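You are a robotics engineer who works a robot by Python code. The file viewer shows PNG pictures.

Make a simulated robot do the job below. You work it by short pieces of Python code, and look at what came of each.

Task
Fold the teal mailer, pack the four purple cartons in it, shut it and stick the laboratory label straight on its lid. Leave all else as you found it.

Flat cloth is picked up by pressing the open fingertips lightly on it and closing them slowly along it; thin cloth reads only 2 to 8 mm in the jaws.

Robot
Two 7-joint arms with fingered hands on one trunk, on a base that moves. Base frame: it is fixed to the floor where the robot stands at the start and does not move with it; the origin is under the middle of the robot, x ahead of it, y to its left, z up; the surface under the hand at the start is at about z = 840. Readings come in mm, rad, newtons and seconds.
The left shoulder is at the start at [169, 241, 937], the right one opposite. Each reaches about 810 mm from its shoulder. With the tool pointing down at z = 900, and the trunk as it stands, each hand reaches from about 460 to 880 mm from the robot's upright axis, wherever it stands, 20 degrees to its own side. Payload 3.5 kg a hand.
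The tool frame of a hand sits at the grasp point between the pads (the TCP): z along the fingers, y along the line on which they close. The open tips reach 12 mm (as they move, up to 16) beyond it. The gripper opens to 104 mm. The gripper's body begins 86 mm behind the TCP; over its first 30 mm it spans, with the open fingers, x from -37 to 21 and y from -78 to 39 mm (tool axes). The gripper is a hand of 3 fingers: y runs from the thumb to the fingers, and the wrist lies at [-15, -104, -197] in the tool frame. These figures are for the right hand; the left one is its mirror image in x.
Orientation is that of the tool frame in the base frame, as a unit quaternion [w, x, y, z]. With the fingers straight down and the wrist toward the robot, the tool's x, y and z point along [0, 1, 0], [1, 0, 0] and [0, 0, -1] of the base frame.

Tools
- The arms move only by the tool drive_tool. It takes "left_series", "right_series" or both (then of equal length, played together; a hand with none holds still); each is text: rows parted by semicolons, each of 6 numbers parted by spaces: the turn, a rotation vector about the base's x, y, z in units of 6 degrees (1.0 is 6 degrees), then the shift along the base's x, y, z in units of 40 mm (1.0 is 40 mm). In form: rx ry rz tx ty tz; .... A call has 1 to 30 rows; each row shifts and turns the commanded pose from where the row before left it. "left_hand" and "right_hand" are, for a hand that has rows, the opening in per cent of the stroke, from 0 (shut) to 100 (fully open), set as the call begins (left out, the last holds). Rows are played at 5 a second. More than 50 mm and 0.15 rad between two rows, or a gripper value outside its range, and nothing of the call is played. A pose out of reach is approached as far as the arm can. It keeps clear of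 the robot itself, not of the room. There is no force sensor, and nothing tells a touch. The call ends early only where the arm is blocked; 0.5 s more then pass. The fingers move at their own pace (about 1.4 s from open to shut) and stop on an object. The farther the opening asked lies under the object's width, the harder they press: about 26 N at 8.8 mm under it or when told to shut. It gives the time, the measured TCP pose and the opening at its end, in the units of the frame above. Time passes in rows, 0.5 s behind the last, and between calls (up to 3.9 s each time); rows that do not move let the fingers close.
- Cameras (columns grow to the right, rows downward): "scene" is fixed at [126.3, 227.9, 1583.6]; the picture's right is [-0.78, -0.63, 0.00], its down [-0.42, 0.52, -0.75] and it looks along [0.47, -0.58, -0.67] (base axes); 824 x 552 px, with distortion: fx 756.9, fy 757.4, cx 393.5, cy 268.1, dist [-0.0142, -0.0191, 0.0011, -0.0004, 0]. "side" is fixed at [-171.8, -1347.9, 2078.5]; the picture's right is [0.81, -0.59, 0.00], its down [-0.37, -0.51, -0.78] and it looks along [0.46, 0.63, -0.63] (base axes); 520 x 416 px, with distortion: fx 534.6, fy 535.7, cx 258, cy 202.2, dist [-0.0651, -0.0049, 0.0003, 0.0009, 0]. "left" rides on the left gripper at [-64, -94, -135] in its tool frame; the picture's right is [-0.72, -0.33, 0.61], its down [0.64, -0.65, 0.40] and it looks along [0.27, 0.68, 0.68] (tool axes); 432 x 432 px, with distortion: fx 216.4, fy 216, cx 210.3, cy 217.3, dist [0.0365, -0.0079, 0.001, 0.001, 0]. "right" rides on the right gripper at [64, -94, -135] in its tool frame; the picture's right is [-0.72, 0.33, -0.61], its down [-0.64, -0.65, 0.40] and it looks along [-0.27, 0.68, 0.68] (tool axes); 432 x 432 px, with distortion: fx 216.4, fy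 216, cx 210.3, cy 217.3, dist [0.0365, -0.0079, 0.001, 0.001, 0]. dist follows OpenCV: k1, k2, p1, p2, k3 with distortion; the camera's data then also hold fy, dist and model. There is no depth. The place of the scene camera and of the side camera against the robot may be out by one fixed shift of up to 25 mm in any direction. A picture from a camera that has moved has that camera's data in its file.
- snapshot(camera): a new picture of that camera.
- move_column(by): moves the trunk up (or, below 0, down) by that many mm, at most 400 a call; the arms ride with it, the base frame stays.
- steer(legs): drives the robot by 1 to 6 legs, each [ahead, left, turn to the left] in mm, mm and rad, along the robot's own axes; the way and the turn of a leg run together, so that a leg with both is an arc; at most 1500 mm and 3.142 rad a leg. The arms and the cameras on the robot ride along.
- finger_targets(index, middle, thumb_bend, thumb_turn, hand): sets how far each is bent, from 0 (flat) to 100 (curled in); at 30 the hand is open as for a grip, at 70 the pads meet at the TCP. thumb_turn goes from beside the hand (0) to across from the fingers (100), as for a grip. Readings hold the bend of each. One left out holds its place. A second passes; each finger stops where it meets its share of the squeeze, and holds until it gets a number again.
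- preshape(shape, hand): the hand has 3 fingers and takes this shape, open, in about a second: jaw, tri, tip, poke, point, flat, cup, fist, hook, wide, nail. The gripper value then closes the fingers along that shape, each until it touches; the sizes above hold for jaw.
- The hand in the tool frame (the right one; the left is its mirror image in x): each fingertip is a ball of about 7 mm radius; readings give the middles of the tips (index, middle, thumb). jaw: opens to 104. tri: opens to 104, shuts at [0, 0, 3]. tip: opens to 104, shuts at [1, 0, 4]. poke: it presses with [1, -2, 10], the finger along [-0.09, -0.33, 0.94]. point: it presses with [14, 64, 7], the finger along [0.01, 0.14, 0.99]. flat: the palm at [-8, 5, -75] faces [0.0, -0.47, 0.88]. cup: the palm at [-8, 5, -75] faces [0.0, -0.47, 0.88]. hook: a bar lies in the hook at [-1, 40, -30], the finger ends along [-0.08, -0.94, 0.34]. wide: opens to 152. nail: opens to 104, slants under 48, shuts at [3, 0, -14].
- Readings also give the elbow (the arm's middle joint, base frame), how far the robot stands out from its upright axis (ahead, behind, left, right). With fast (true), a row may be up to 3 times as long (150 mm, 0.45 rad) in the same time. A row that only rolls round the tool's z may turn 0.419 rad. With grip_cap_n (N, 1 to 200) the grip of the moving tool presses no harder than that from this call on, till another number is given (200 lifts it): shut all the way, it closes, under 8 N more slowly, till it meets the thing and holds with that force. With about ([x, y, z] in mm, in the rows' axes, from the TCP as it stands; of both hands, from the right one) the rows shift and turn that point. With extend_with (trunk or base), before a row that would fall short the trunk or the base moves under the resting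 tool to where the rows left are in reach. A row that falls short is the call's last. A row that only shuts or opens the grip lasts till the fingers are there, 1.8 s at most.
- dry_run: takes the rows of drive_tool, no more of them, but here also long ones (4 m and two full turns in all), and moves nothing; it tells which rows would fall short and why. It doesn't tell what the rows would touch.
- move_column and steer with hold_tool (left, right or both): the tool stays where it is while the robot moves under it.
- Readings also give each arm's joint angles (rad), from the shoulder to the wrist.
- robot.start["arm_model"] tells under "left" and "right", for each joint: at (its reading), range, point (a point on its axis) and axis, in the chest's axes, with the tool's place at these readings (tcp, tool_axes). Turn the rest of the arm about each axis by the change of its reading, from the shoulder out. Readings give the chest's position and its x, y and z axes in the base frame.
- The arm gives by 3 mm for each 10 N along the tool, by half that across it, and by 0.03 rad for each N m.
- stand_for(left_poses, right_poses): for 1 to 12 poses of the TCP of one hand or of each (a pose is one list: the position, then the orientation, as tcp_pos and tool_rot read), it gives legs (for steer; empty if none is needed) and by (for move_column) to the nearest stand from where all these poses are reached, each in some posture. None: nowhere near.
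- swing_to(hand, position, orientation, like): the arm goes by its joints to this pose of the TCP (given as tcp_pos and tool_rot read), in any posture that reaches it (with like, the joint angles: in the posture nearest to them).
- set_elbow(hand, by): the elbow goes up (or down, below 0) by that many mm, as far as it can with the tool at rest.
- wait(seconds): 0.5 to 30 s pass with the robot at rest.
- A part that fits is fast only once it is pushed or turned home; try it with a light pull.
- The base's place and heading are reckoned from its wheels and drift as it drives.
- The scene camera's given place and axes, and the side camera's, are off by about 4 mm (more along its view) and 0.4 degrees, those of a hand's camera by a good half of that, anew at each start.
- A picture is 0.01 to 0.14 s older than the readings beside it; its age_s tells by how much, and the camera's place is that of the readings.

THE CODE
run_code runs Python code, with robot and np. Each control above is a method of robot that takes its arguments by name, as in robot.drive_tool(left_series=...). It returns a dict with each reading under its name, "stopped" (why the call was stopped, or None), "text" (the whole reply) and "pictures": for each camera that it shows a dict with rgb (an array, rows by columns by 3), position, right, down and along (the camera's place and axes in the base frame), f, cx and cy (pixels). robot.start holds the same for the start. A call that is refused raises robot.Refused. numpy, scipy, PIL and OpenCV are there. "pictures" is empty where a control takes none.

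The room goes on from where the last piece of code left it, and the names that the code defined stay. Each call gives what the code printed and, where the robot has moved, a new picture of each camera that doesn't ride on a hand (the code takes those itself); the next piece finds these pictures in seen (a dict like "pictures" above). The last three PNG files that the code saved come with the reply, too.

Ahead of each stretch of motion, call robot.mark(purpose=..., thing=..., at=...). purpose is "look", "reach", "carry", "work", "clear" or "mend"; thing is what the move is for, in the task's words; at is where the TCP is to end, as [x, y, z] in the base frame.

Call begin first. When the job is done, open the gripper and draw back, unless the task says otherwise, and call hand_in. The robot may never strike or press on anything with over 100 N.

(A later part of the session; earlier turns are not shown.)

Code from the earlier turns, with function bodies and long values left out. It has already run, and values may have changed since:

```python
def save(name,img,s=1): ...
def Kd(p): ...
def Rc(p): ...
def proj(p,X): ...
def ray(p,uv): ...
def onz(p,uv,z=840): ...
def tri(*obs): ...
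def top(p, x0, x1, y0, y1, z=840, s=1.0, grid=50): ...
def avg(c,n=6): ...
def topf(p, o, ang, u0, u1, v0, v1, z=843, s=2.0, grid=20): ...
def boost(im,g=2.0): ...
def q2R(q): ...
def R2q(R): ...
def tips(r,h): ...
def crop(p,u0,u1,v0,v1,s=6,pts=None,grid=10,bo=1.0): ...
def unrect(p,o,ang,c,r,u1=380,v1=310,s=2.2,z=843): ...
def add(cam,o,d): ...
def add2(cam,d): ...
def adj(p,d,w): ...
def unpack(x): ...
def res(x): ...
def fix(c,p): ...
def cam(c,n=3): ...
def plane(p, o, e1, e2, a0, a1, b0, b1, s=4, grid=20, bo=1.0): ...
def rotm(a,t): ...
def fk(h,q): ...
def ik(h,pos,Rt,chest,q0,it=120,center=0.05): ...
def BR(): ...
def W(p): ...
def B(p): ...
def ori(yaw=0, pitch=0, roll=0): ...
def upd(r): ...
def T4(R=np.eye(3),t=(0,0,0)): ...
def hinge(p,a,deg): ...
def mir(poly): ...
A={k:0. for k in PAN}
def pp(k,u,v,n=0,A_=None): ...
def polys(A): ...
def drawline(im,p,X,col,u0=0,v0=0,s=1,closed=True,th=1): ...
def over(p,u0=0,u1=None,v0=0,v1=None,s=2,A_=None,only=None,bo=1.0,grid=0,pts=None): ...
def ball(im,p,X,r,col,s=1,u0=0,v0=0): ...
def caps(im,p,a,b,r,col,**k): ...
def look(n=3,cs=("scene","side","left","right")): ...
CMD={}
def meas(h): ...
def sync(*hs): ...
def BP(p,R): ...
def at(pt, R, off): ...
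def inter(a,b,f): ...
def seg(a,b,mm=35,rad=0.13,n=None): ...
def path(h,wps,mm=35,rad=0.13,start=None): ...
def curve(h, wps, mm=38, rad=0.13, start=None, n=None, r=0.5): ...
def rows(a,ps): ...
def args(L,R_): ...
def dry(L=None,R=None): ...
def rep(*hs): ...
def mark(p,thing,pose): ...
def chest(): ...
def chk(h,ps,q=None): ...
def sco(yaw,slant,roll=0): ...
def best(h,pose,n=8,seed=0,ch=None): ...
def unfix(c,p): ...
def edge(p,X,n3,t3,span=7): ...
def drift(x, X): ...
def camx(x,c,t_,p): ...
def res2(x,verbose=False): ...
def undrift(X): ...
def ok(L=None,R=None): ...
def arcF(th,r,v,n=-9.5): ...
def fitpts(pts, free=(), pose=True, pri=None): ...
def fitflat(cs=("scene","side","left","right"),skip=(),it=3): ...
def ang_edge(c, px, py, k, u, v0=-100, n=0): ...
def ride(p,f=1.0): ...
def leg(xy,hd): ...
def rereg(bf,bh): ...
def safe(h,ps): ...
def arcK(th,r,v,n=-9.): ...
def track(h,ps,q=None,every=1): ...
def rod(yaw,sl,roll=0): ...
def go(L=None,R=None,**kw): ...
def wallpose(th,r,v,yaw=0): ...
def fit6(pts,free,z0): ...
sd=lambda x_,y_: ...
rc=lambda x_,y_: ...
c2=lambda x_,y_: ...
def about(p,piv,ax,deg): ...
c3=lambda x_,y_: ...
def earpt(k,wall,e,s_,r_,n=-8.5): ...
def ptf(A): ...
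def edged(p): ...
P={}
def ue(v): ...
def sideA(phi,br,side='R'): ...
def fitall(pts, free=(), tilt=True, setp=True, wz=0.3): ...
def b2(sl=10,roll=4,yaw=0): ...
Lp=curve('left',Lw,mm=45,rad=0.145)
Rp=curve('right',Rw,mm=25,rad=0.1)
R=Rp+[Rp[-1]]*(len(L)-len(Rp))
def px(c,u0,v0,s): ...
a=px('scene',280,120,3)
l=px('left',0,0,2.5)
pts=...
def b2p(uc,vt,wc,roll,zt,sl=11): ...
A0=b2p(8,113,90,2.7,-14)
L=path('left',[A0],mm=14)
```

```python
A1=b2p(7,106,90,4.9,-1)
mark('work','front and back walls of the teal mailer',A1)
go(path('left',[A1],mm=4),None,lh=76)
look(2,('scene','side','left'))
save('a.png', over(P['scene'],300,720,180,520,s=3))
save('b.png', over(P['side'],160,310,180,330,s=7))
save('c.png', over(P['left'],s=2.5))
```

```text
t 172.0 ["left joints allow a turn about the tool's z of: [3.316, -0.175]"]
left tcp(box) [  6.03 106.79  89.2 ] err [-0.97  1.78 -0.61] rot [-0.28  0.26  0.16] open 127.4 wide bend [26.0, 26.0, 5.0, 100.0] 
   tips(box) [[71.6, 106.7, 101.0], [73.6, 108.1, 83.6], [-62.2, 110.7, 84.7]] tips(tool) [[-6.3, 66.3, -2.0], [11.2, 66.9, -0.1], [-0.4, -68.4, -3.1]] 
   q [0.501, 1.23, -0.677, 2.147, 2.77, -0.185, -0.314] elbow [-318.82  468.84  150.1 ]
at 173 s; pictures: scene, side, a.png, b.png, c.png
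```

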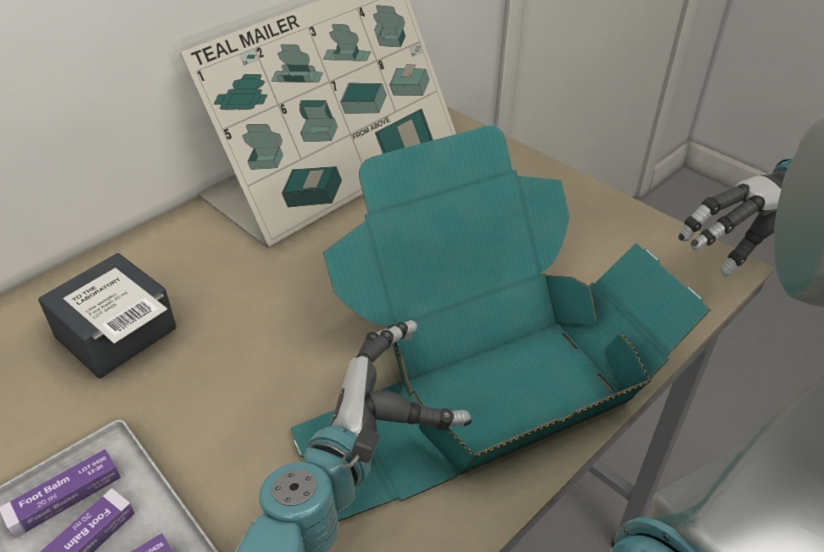

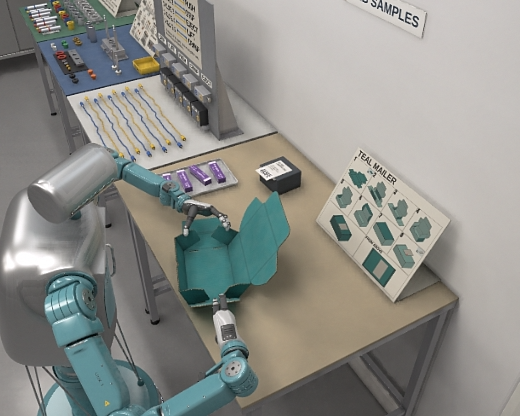

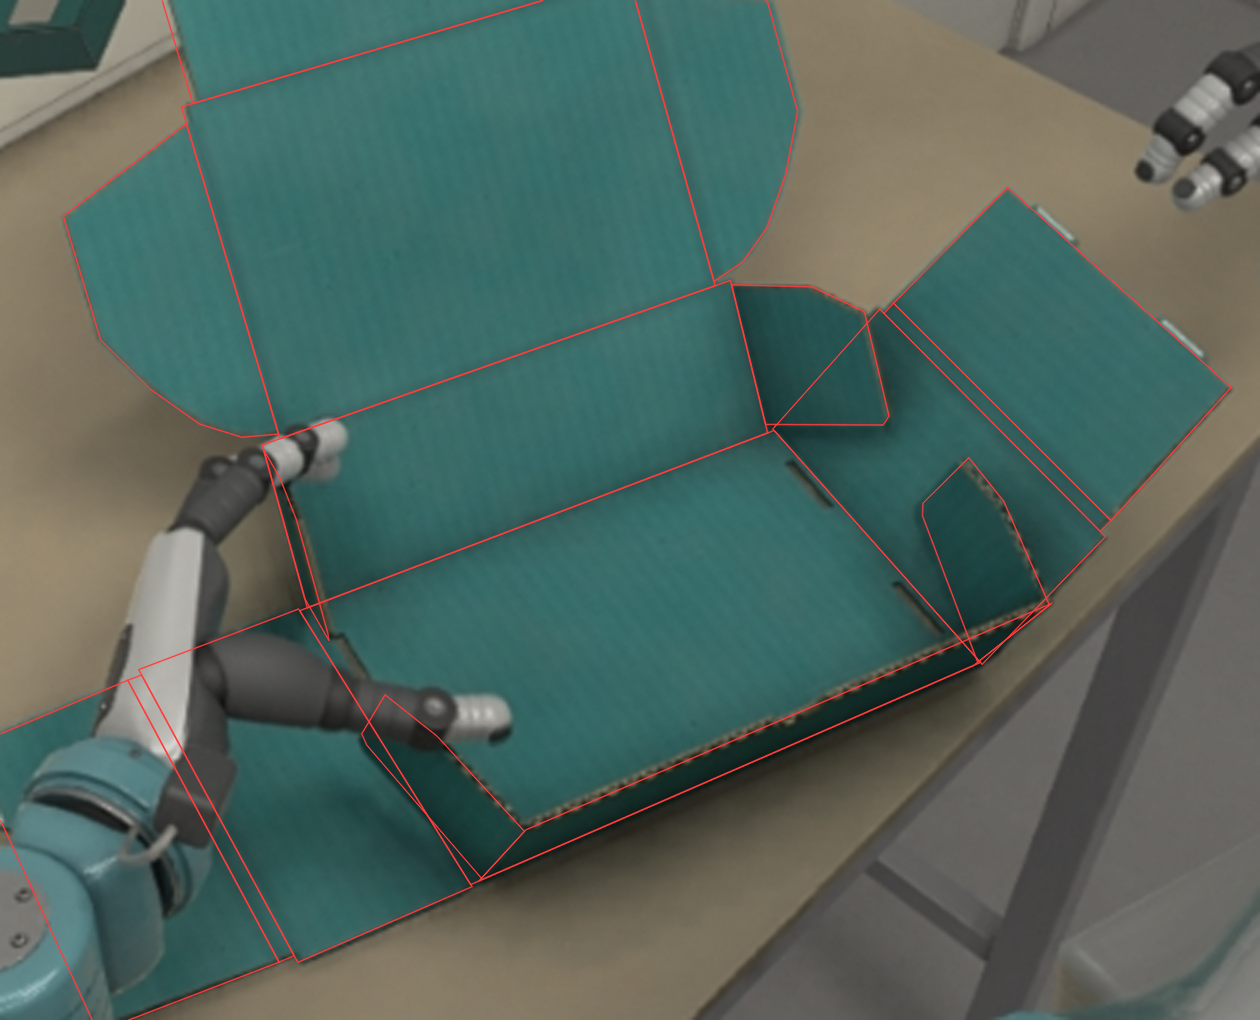

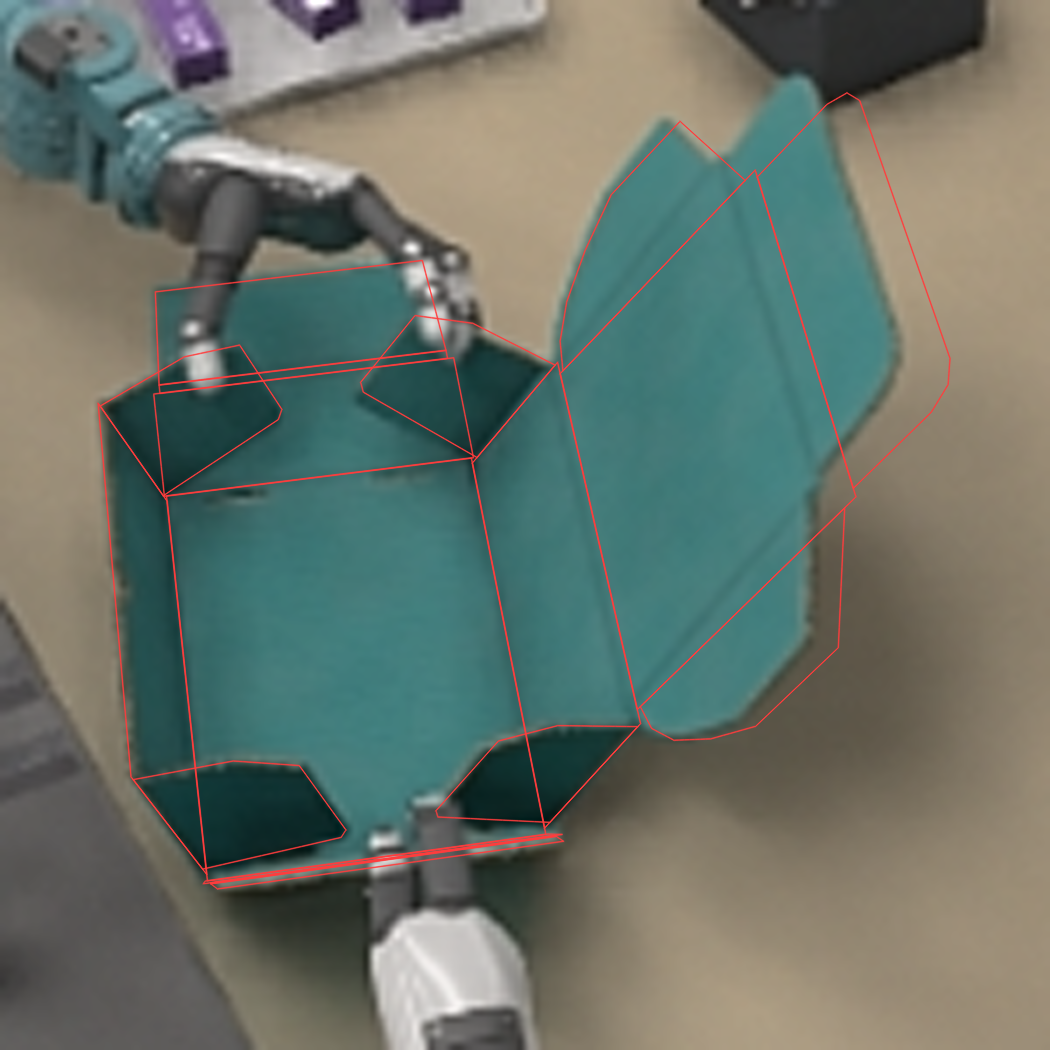

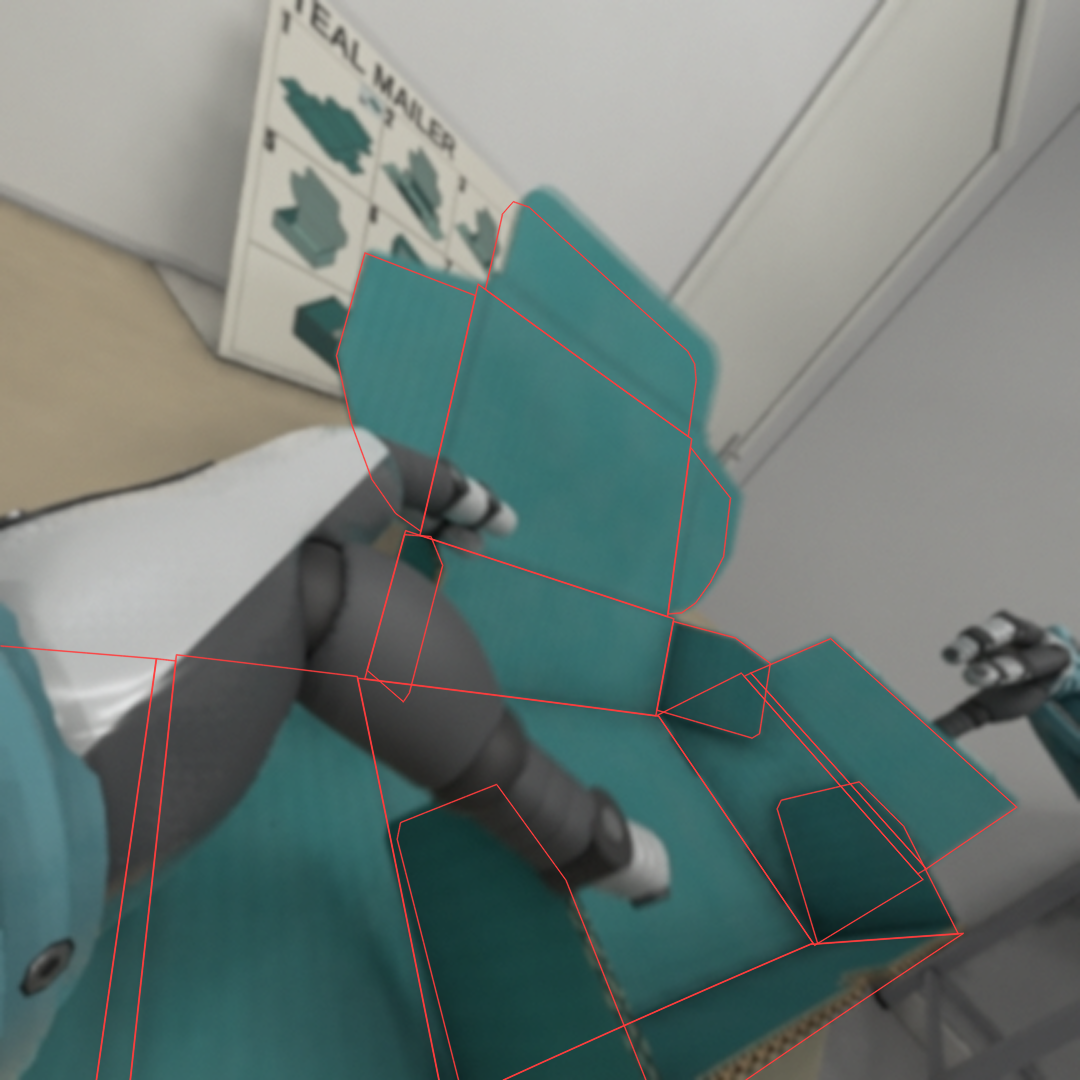

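```python
def now():
    upd(robot.snapshot(camera='left'))
now(); rep('left')
A2=b2p(4.5,103,86,7.5,5)
go(path('left',[A2],mm=2.5),None,lh=54)
look(2,('side','left','scene')); now(); rep('left')
save('a.png', over(P['scene'],300,720,180,520,s=3))
save('b.png', over(P['side'],160,310,180,330,s=7))
save('c.png', over(P['left'],s=2.5))
```

```text
left tcp(box) [  6.03 106.79  89.2 ] err [-0.97  1.78 -0.61] rot [-0.28  0.26  0.16] open 127.4 wide bend [26.0, 26.0, 5.0, 100.0] 
   tips(box) [[71.6, 106.7, 101.0], [73.6, 108.1, 83.6], [-62.2, 110.7, 84.7]] tips(tool) [[-6.3, 66.3, -2.0], [11.2, 66.9, -0.1], [-0.4, -68.4, -3.1]] 
   q [0.501, 1.23, -0.677, 2.147, 2.77, -0.185, -0.314] elbow [-318.82  468.84  150.1 ]
t 176.3 ["left joints allow a turn about the tool's z of: [3.142, -0.175]"]
left tcp(box) [  5.22 109.62  87.1 ] err [0.72 1.71 0.15] rot [-0.08 -0.06  0.23] open 92.0 wide bend [38.0, 28.0, 37.0, 98.0] 
   tips(box) [[52.2, 104.0, 98.5], [70.2, 109.5, 84.6], [-44.8, 107.0, 81.0]] tips(tool) [[-6.0, 48.2, 3.6], [10.9, 64.1, 0.9], [-1.1, -50.3, 3.5]] 
   q [0.398, 1.187, -0.565, 2.131, 2.705, -0.229, -0.323] elbow [-326.33  465.54  139.6 ]
left tcp(box) [  5.22 109.62  87.1 ] err [0.72 1.71 0.15] rot [-0.08 -0.06  0.23] open 92.0 wide bend [38.0, 28.0, 37.0, 98.0] 
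   tips(box) [[52.2, 104.0, 98.5], [70.2, 109.5, 84.6], [-44.8, 107.0, 81.0]] tips(tool) [[-6.0, 48.2, 3.6], [10.9, 64.1, 0.9], [-1.1, -50.3, 3.5]] 
   q [0.398, 1.187, -0.565, 2.131, 2.705, -0.229, -0.323] elbow [-326.33  465.54  139.6 ]
at 178 s; pictures: scene, side, a.png, b.png, c.png
```

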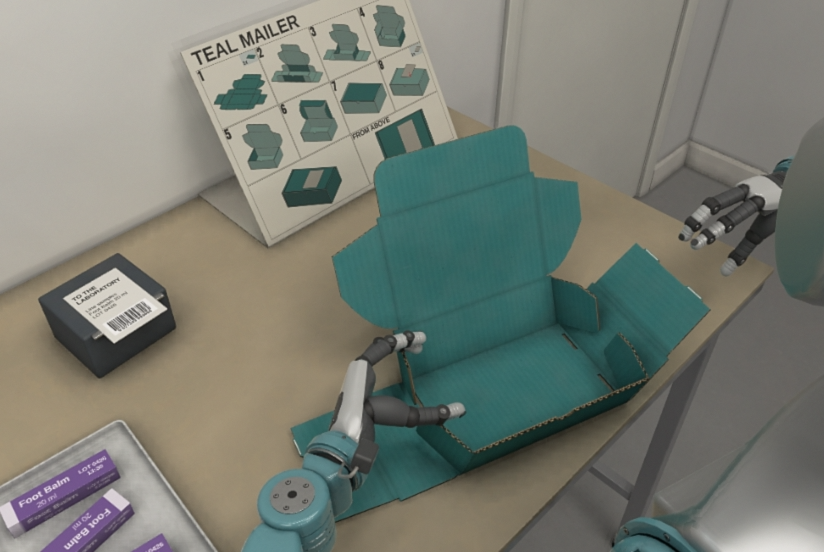

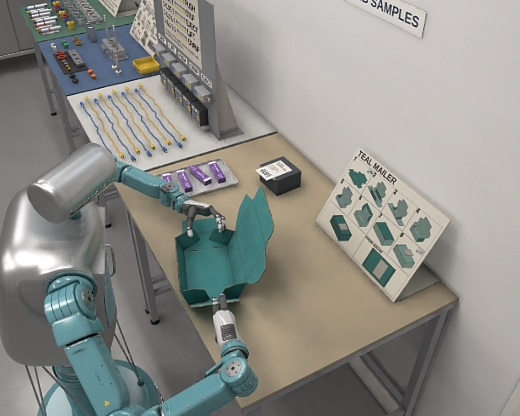

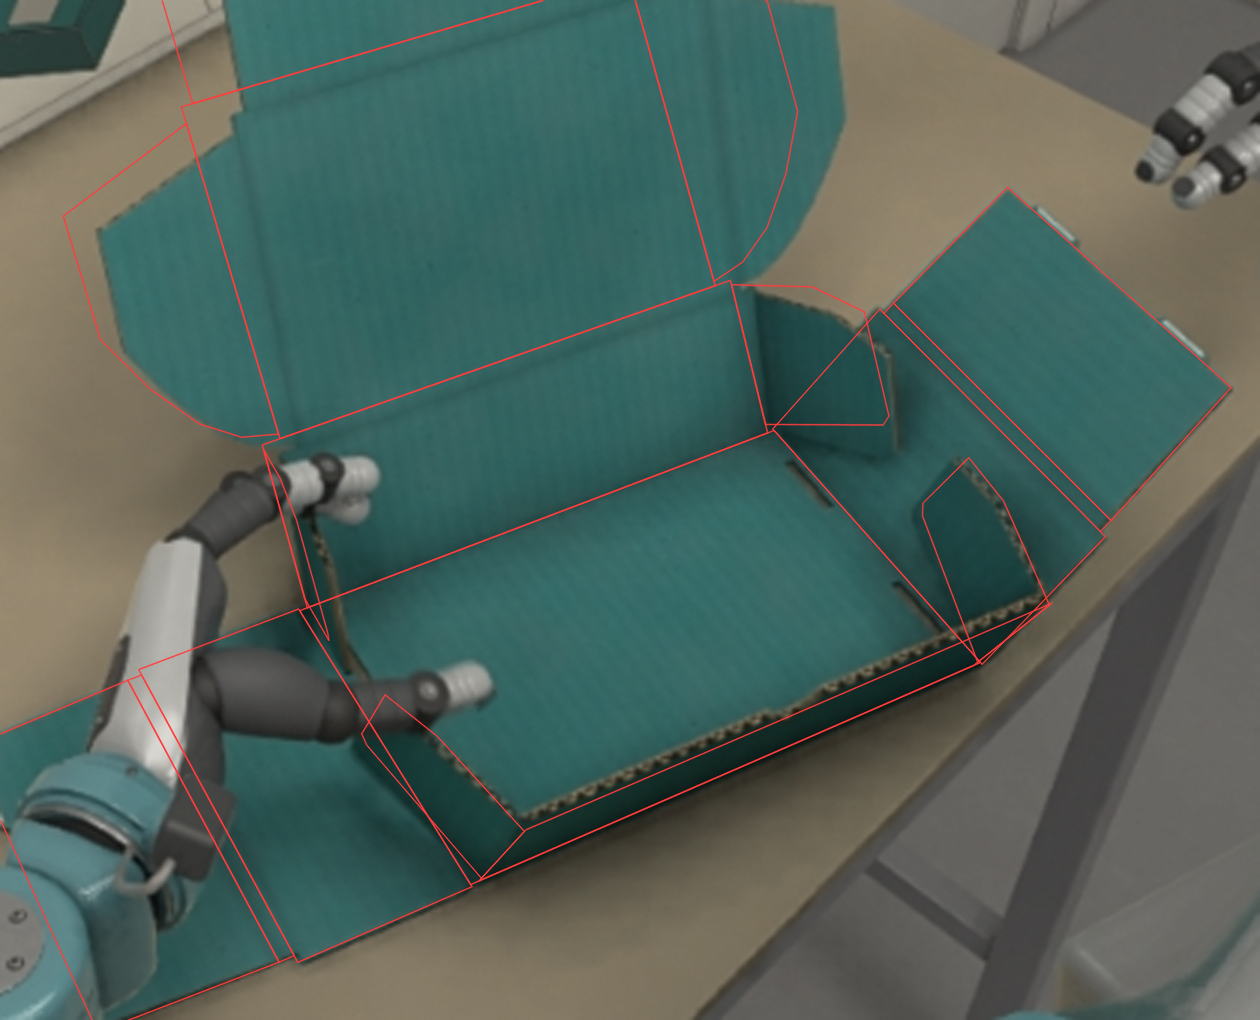

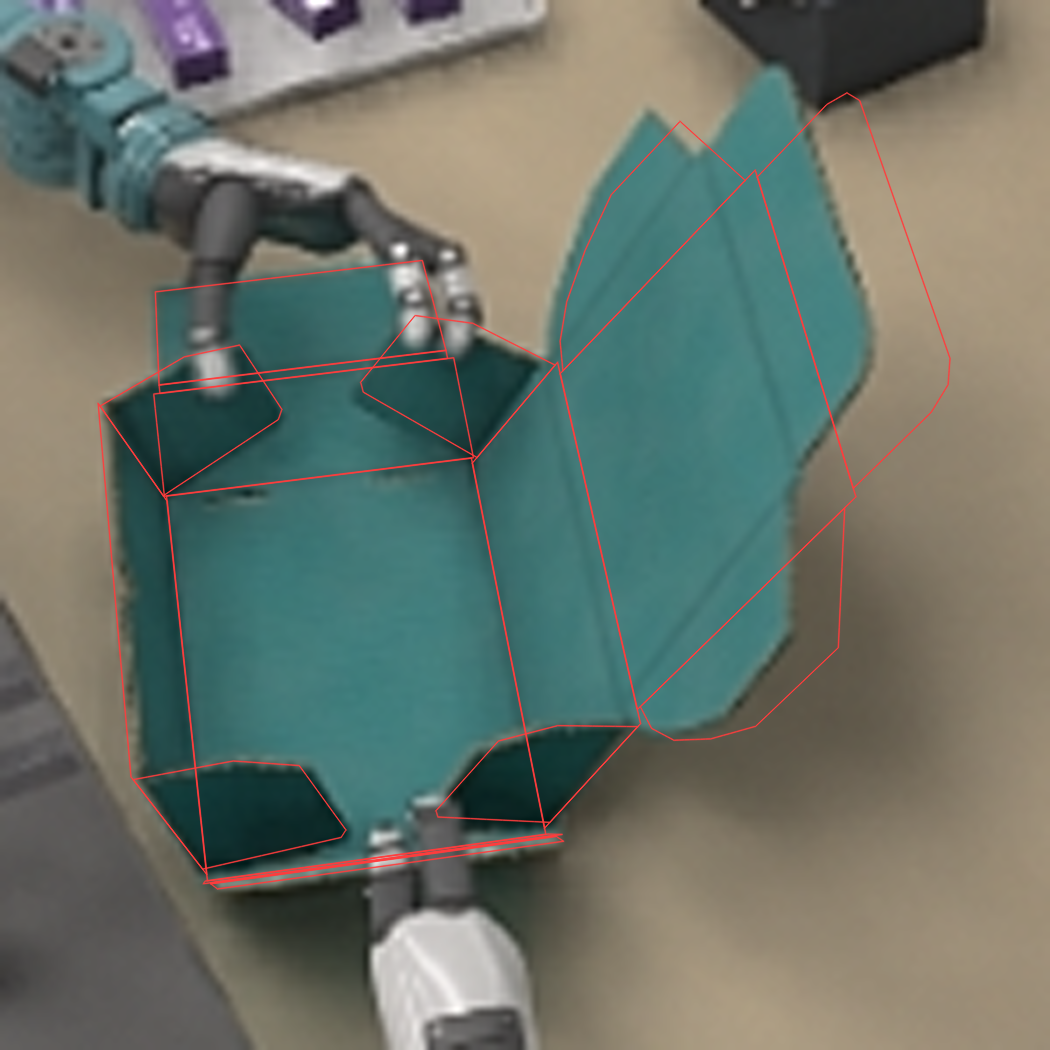

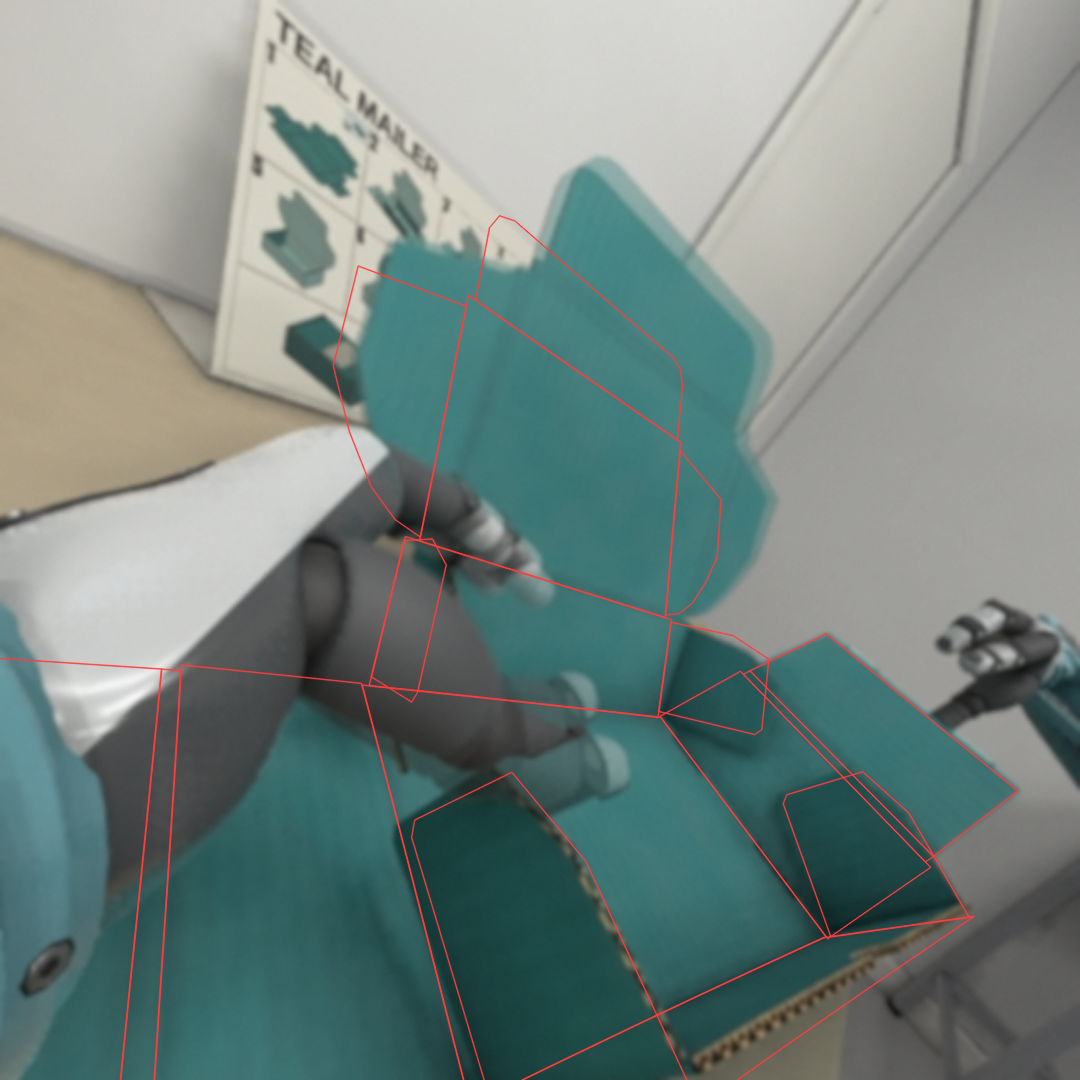

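```python
r=robot.snapshot(camera='left'); print(r.keys()); print(r['text'][:1500])
look(2,('side','left','scene'))
save('a.png', over(P['scene'],300,720,180,520,s=3))
save('b.png', over(P['side'],160,310,180,330,s=7))
save('c.png', over(P['left'],s=2.5))
```

```text
dict_keys(['stopped', 'text', 'taken', 'pictures'])
taken
at 181 s; pictures: a.png, b.png, c.png
```

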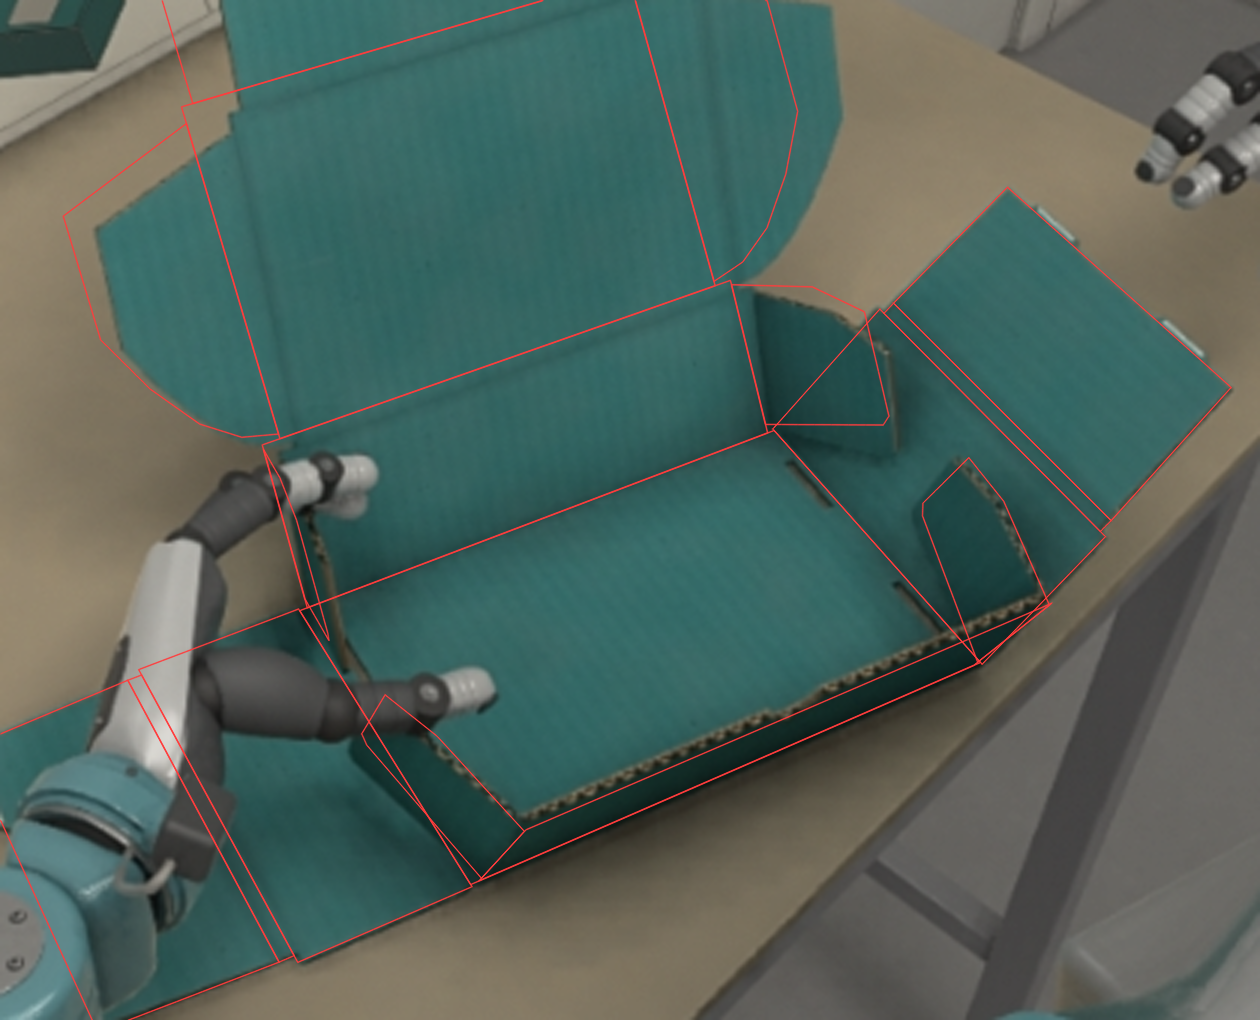

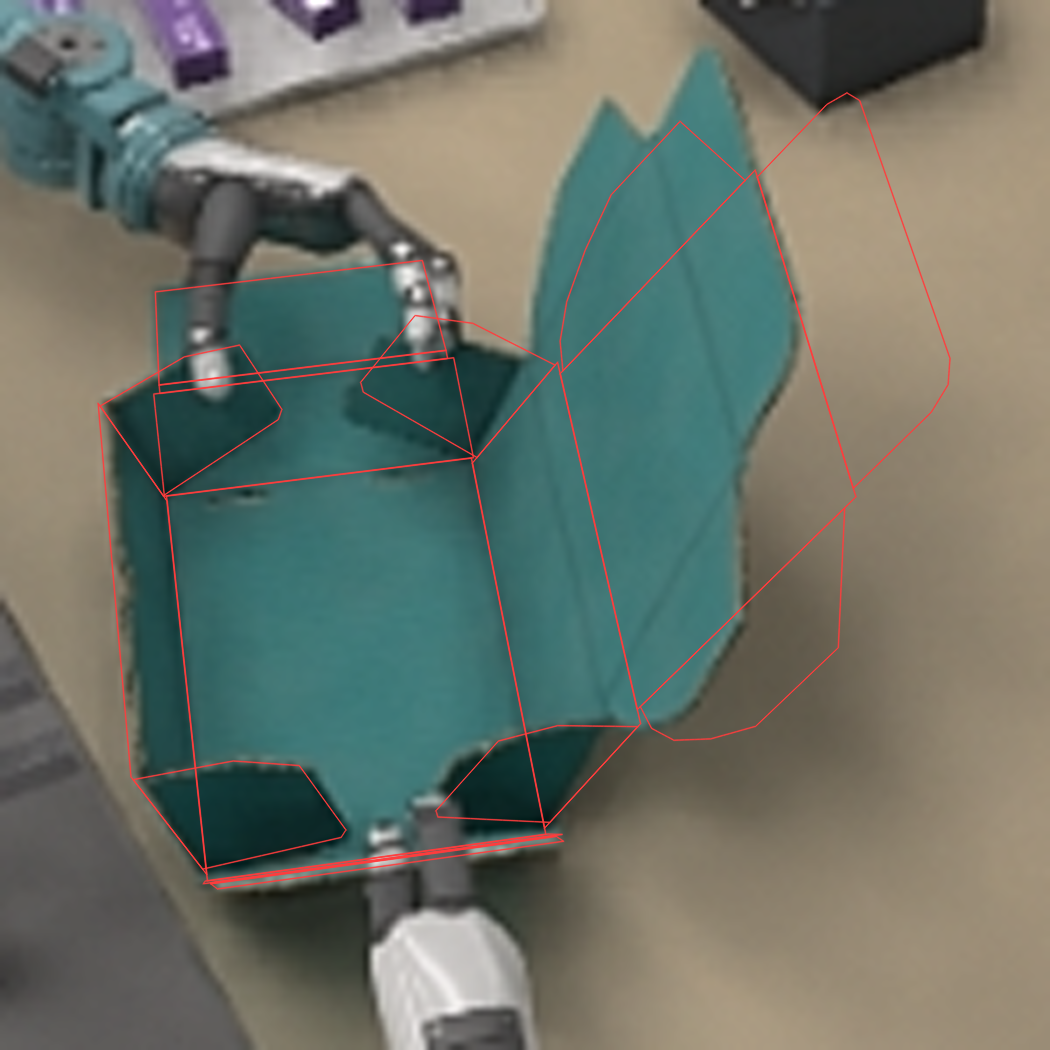

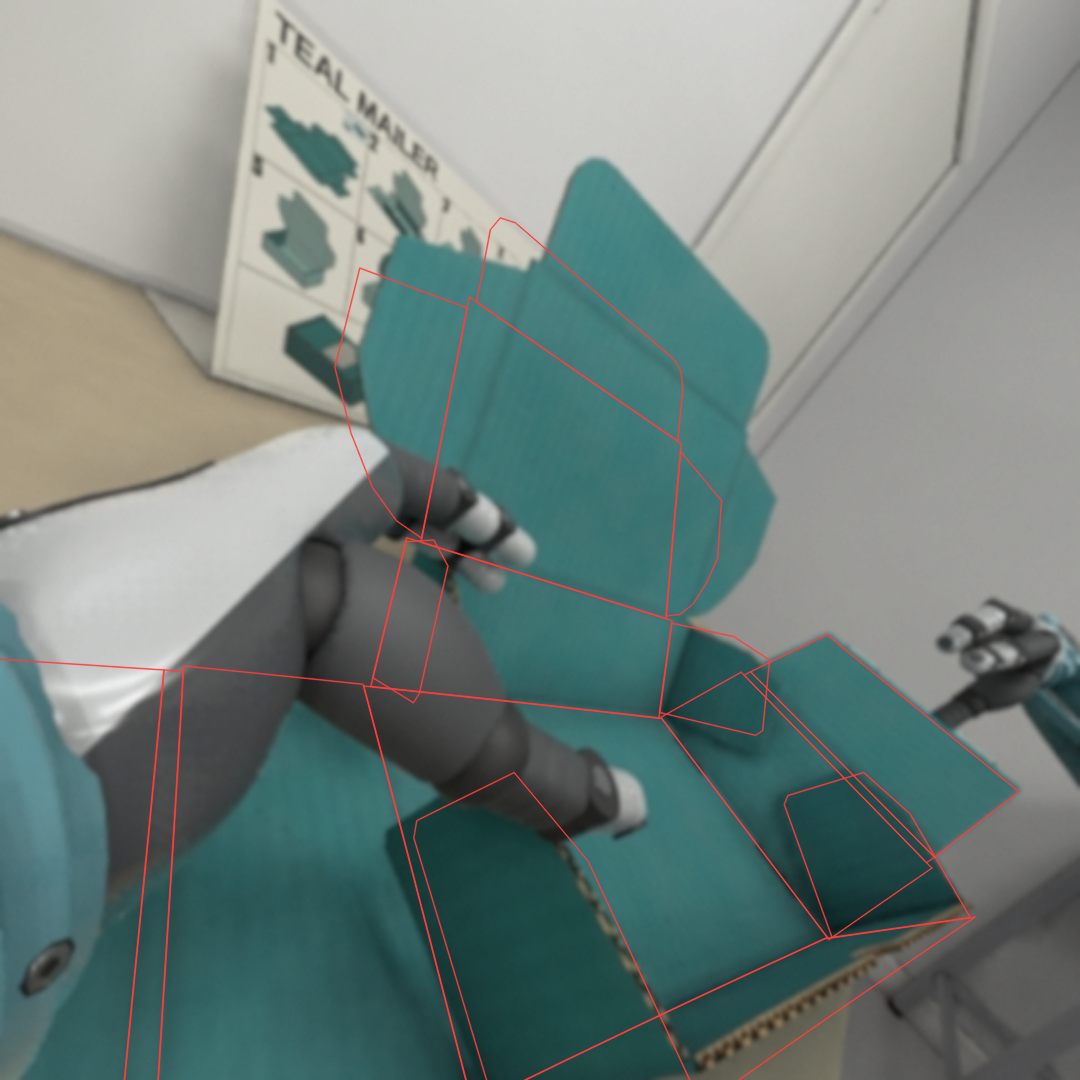

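```python
a=px('scene',300,180,3); l=px('left',0,0,2.5); s_=px('side',160,180,7)
pts=[a('F',-143,114,0,524,818),a('F',-143,-114,0,1050,595),a('K',143,-114,0,755,289),a('lid',284,106,1.5,231,113),a('DL',256,168,1.5,97,229),a('DR',256,-168,1.5,831,6),a('IR',67,-264,1.5,1007,189),a('IR',-67,-264,0,1231,387),a('OL',-73,189,1.5,299,962),
a('KR',126,-182,0,886,346),a('KR',78,-181,0,897,452),a('FR',-126,-182,0,960,461),a('KL',78,181,0,352,670),a('KL',126,182,0,328,565),
l('F',-143,114,0,694,1062),l('F',-143,-114,0,968,905),l('FL',-78,181,0,386,840),l('K',143,-114,1.5,690,627),l('lid',284,106,1.5,530,262),
s_('KL',78,181,0,345,415),s_('KL',126,182,0,382,352),s_('K',143,114,0,522,358),s_('F',-143,114,0,110,402)]
z=fitall(pts,free=('F','K','lid','KR','FR','FL','KL'),tilt=False,setp=True)
def T2(*obs):
    X=tri(*[(P[o[0]],o[-2:]) for o in obs]); X=X[0] if isinstance(X,tuple) else X
    return B(X)
z_=('x',0,0,0)
print('thumb knuckle screw',T2(a(*z_,429,692),l(*z_,600,778)))
print('thumb tip',T2(a(*z_,475,687),l(*z_,622,800),s_(*z_,213,378)))
print('mid tip',T2(a(*z_,347,501),l(*z_,485,574)))
print('idx tip',T2(a(*z_,358,472),l(*z_,518,546)))
for k in('FL','KL'):
    sg=1 if k=='KL' else -1
    print(k,[pp(k,sg*(72+r_),114+s2).round(1) for r_,s2 in((69,0),(66,44),(54,68))])
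save('a.png', over(P['scene'],340,500,300,470,s=7))
save('c.png', over(P['left'],120,300,180,432,s=5))
```

```text
d [-0.6 -0.2 -0. ] yaw/pitch/roll [-0.2  0.  -0. ] {'F': 73.4, 'K': 66.3, 'lid': -1.9, 'KR': 71.7, 'FR': 78.8, 'FL': 66.9, 'KL': 81.0}
res [('scF', [-2.0, -0.8]), ('scF', [-1.8, -0.9]), ('scFR', [-0.2, -1.8]), ('scKL', [0.5, -1.6]), ('siKL', [-0.8, -2.1])]
{'O': array([ 373.31, -324.07,  840.  ]), 'ang': np.float64(-0.4539951865823611)}
thumb knuckle screw [-45.5  125.08  91.07]
thumb tip [-44.31 105.84  81.24]
mid tip [ 53.83 108.13  82.65]
idx tip [ 50.71 105.1  100.34]
FL [array([-91.7, 114. ,  67.6]), array([-52.1, 131.3,  76.3]), array([-27.5, 140.7,  71.1])]
KL [array([ 99.7, 114. ,  64.7]), array([ 58.7, 120.9,  79.4]), array([ 32.2, 124.6,  77.9])]
at 181 s; pictures: a.png, c.png
```

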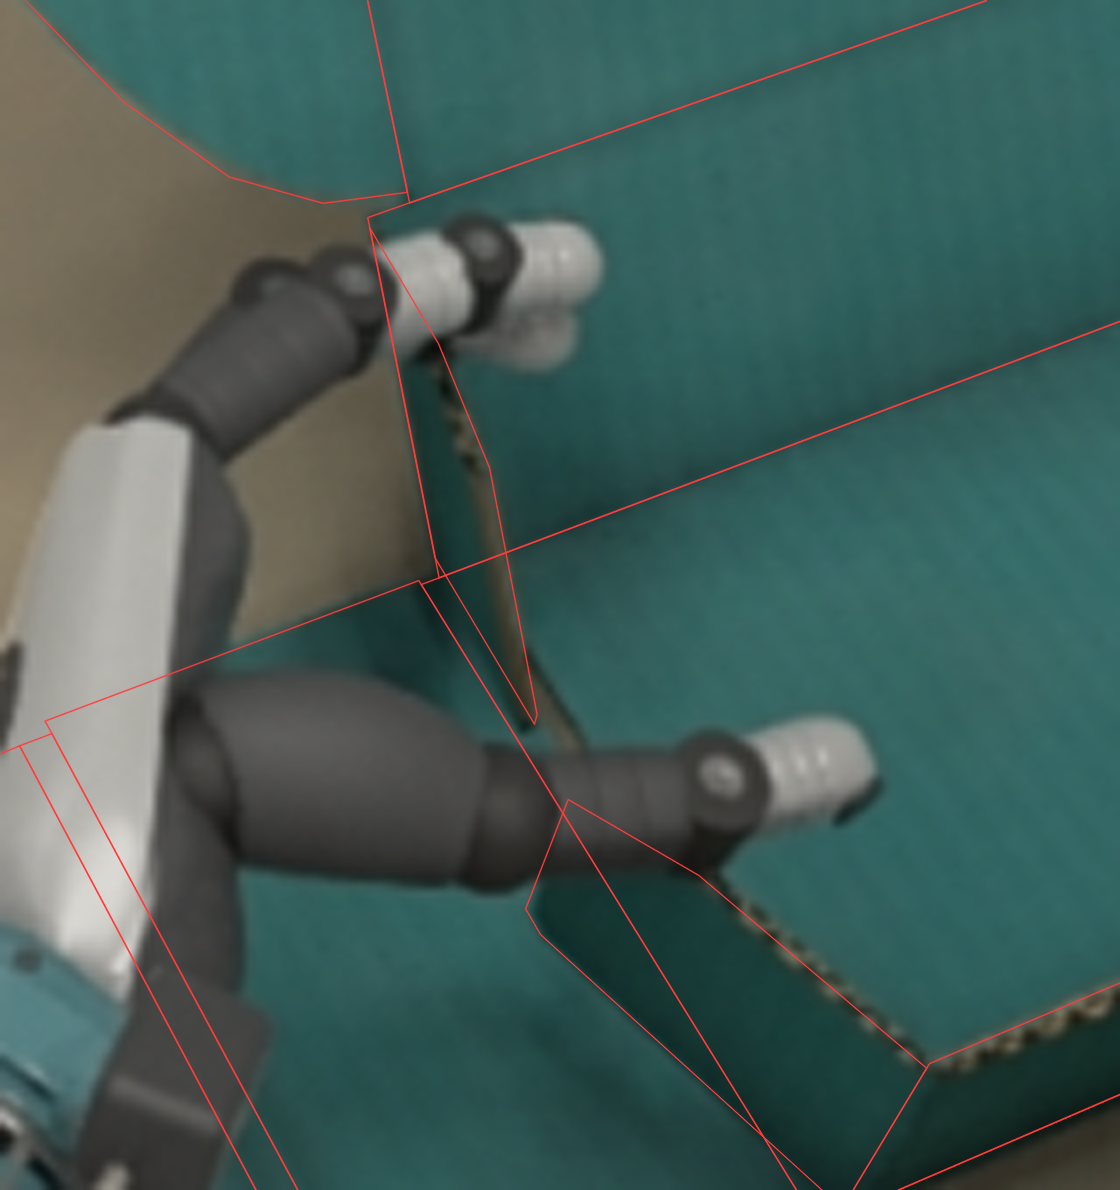

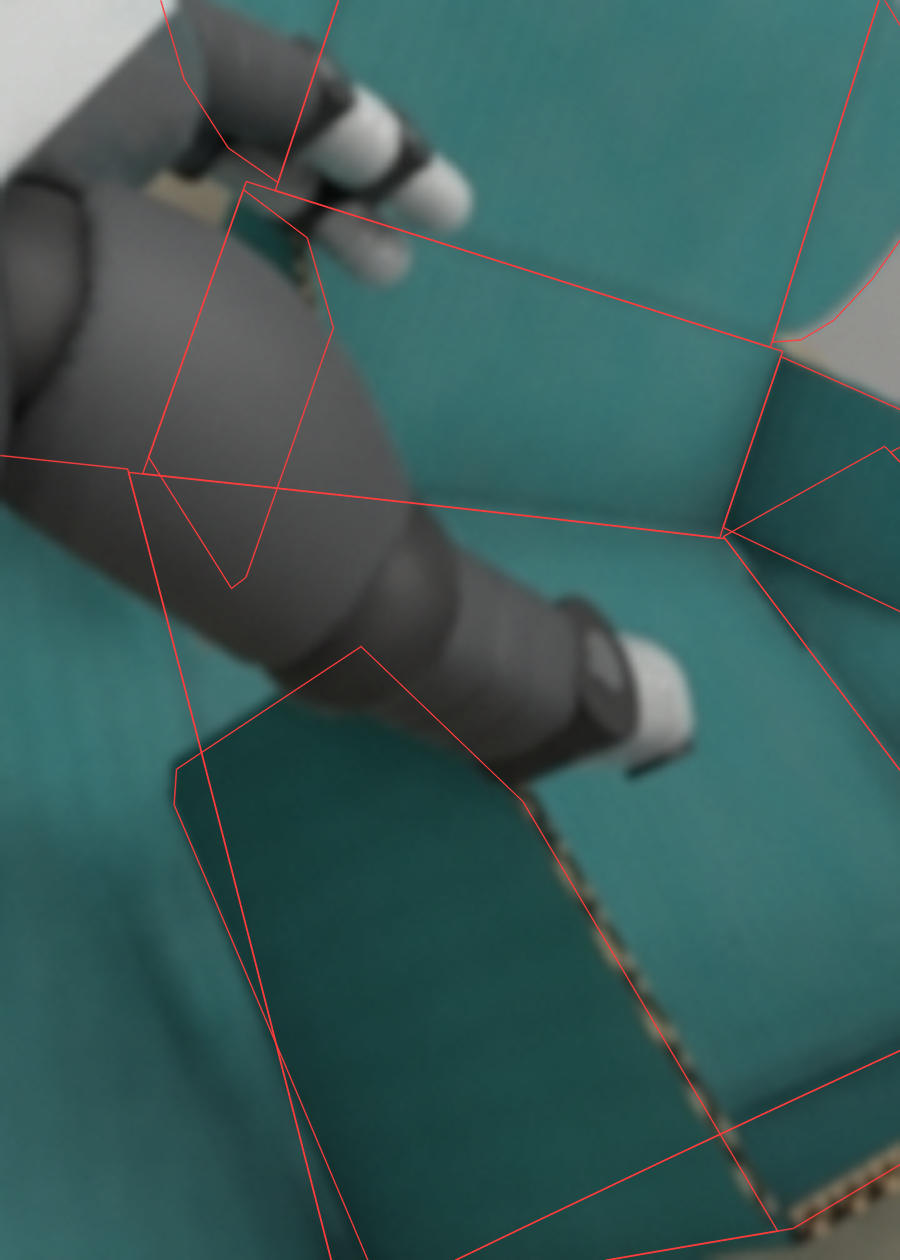

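```python
A3=b2p(3.5,99,82,7.0,5)
go(path('left',[A3],mm=1.1),None,lh=39)
r=upd(robot.wait(seconds=0.5)); rep('left')
look(1,('side','left','scene'))
save('a.png', over(P['scene'],300,720,180,520,s=3))
save('b.png', over(P['side'],160,310,180,330,s=7))
save('c.png', over(P['left'],s=2.5))
```

```text
t 184.6 ["left joints allow a turn about the tool's z of: [3.142, -0.175]"]
left tcp(box) [  4.56 105.78  82.1 ] err [ 1.06  1.87 -0.85] rot [ 0.1  -0.25  0.13] open 61.0 wide bend [47.0, 44.0, 47.0, 100.0] 
   tips(box) [[39.6, 99.8, 91.6], [45.4, 102.2, 75.1], [-33.3, 104.2, 77.1]] tips(tool) [[-6.0, 36.1, 4.1], [11.3, 39.7, 5.0], [-0.2, -38.1, 2.4]] 
   q [0.335, 1.129, -0.483, 2.133, 2.447, -0.257, -0.099] elbow [-331.76  457.96  121.6 ]
left tcp(box) [  4.6  105.69  82.2 ] err [ 1.1   1.78 -0.75] rot [ 0.13 -0.35  0.01] open 60.5 wide bend [47.0, 47.0, 47.0, 100.0] 
   tips(box) [[39.6, 99.7, 91.8], [43.2, 103.5, 75.5], [-33.2, 104.2, 77.1]] tips(tool) [[-6.0, 36.1, 4.1], [11.0, 37.5, 3.5], [-0.2, -38.1, 2.4]] 
   q [0.335, 1.129, -0.483, 2.133, 2.447, -0.257, -0.101] elbow [-331.76  457.96  121.6 ]
at 186 s; pictures: scene, side, a.png, b.png, c.png
```

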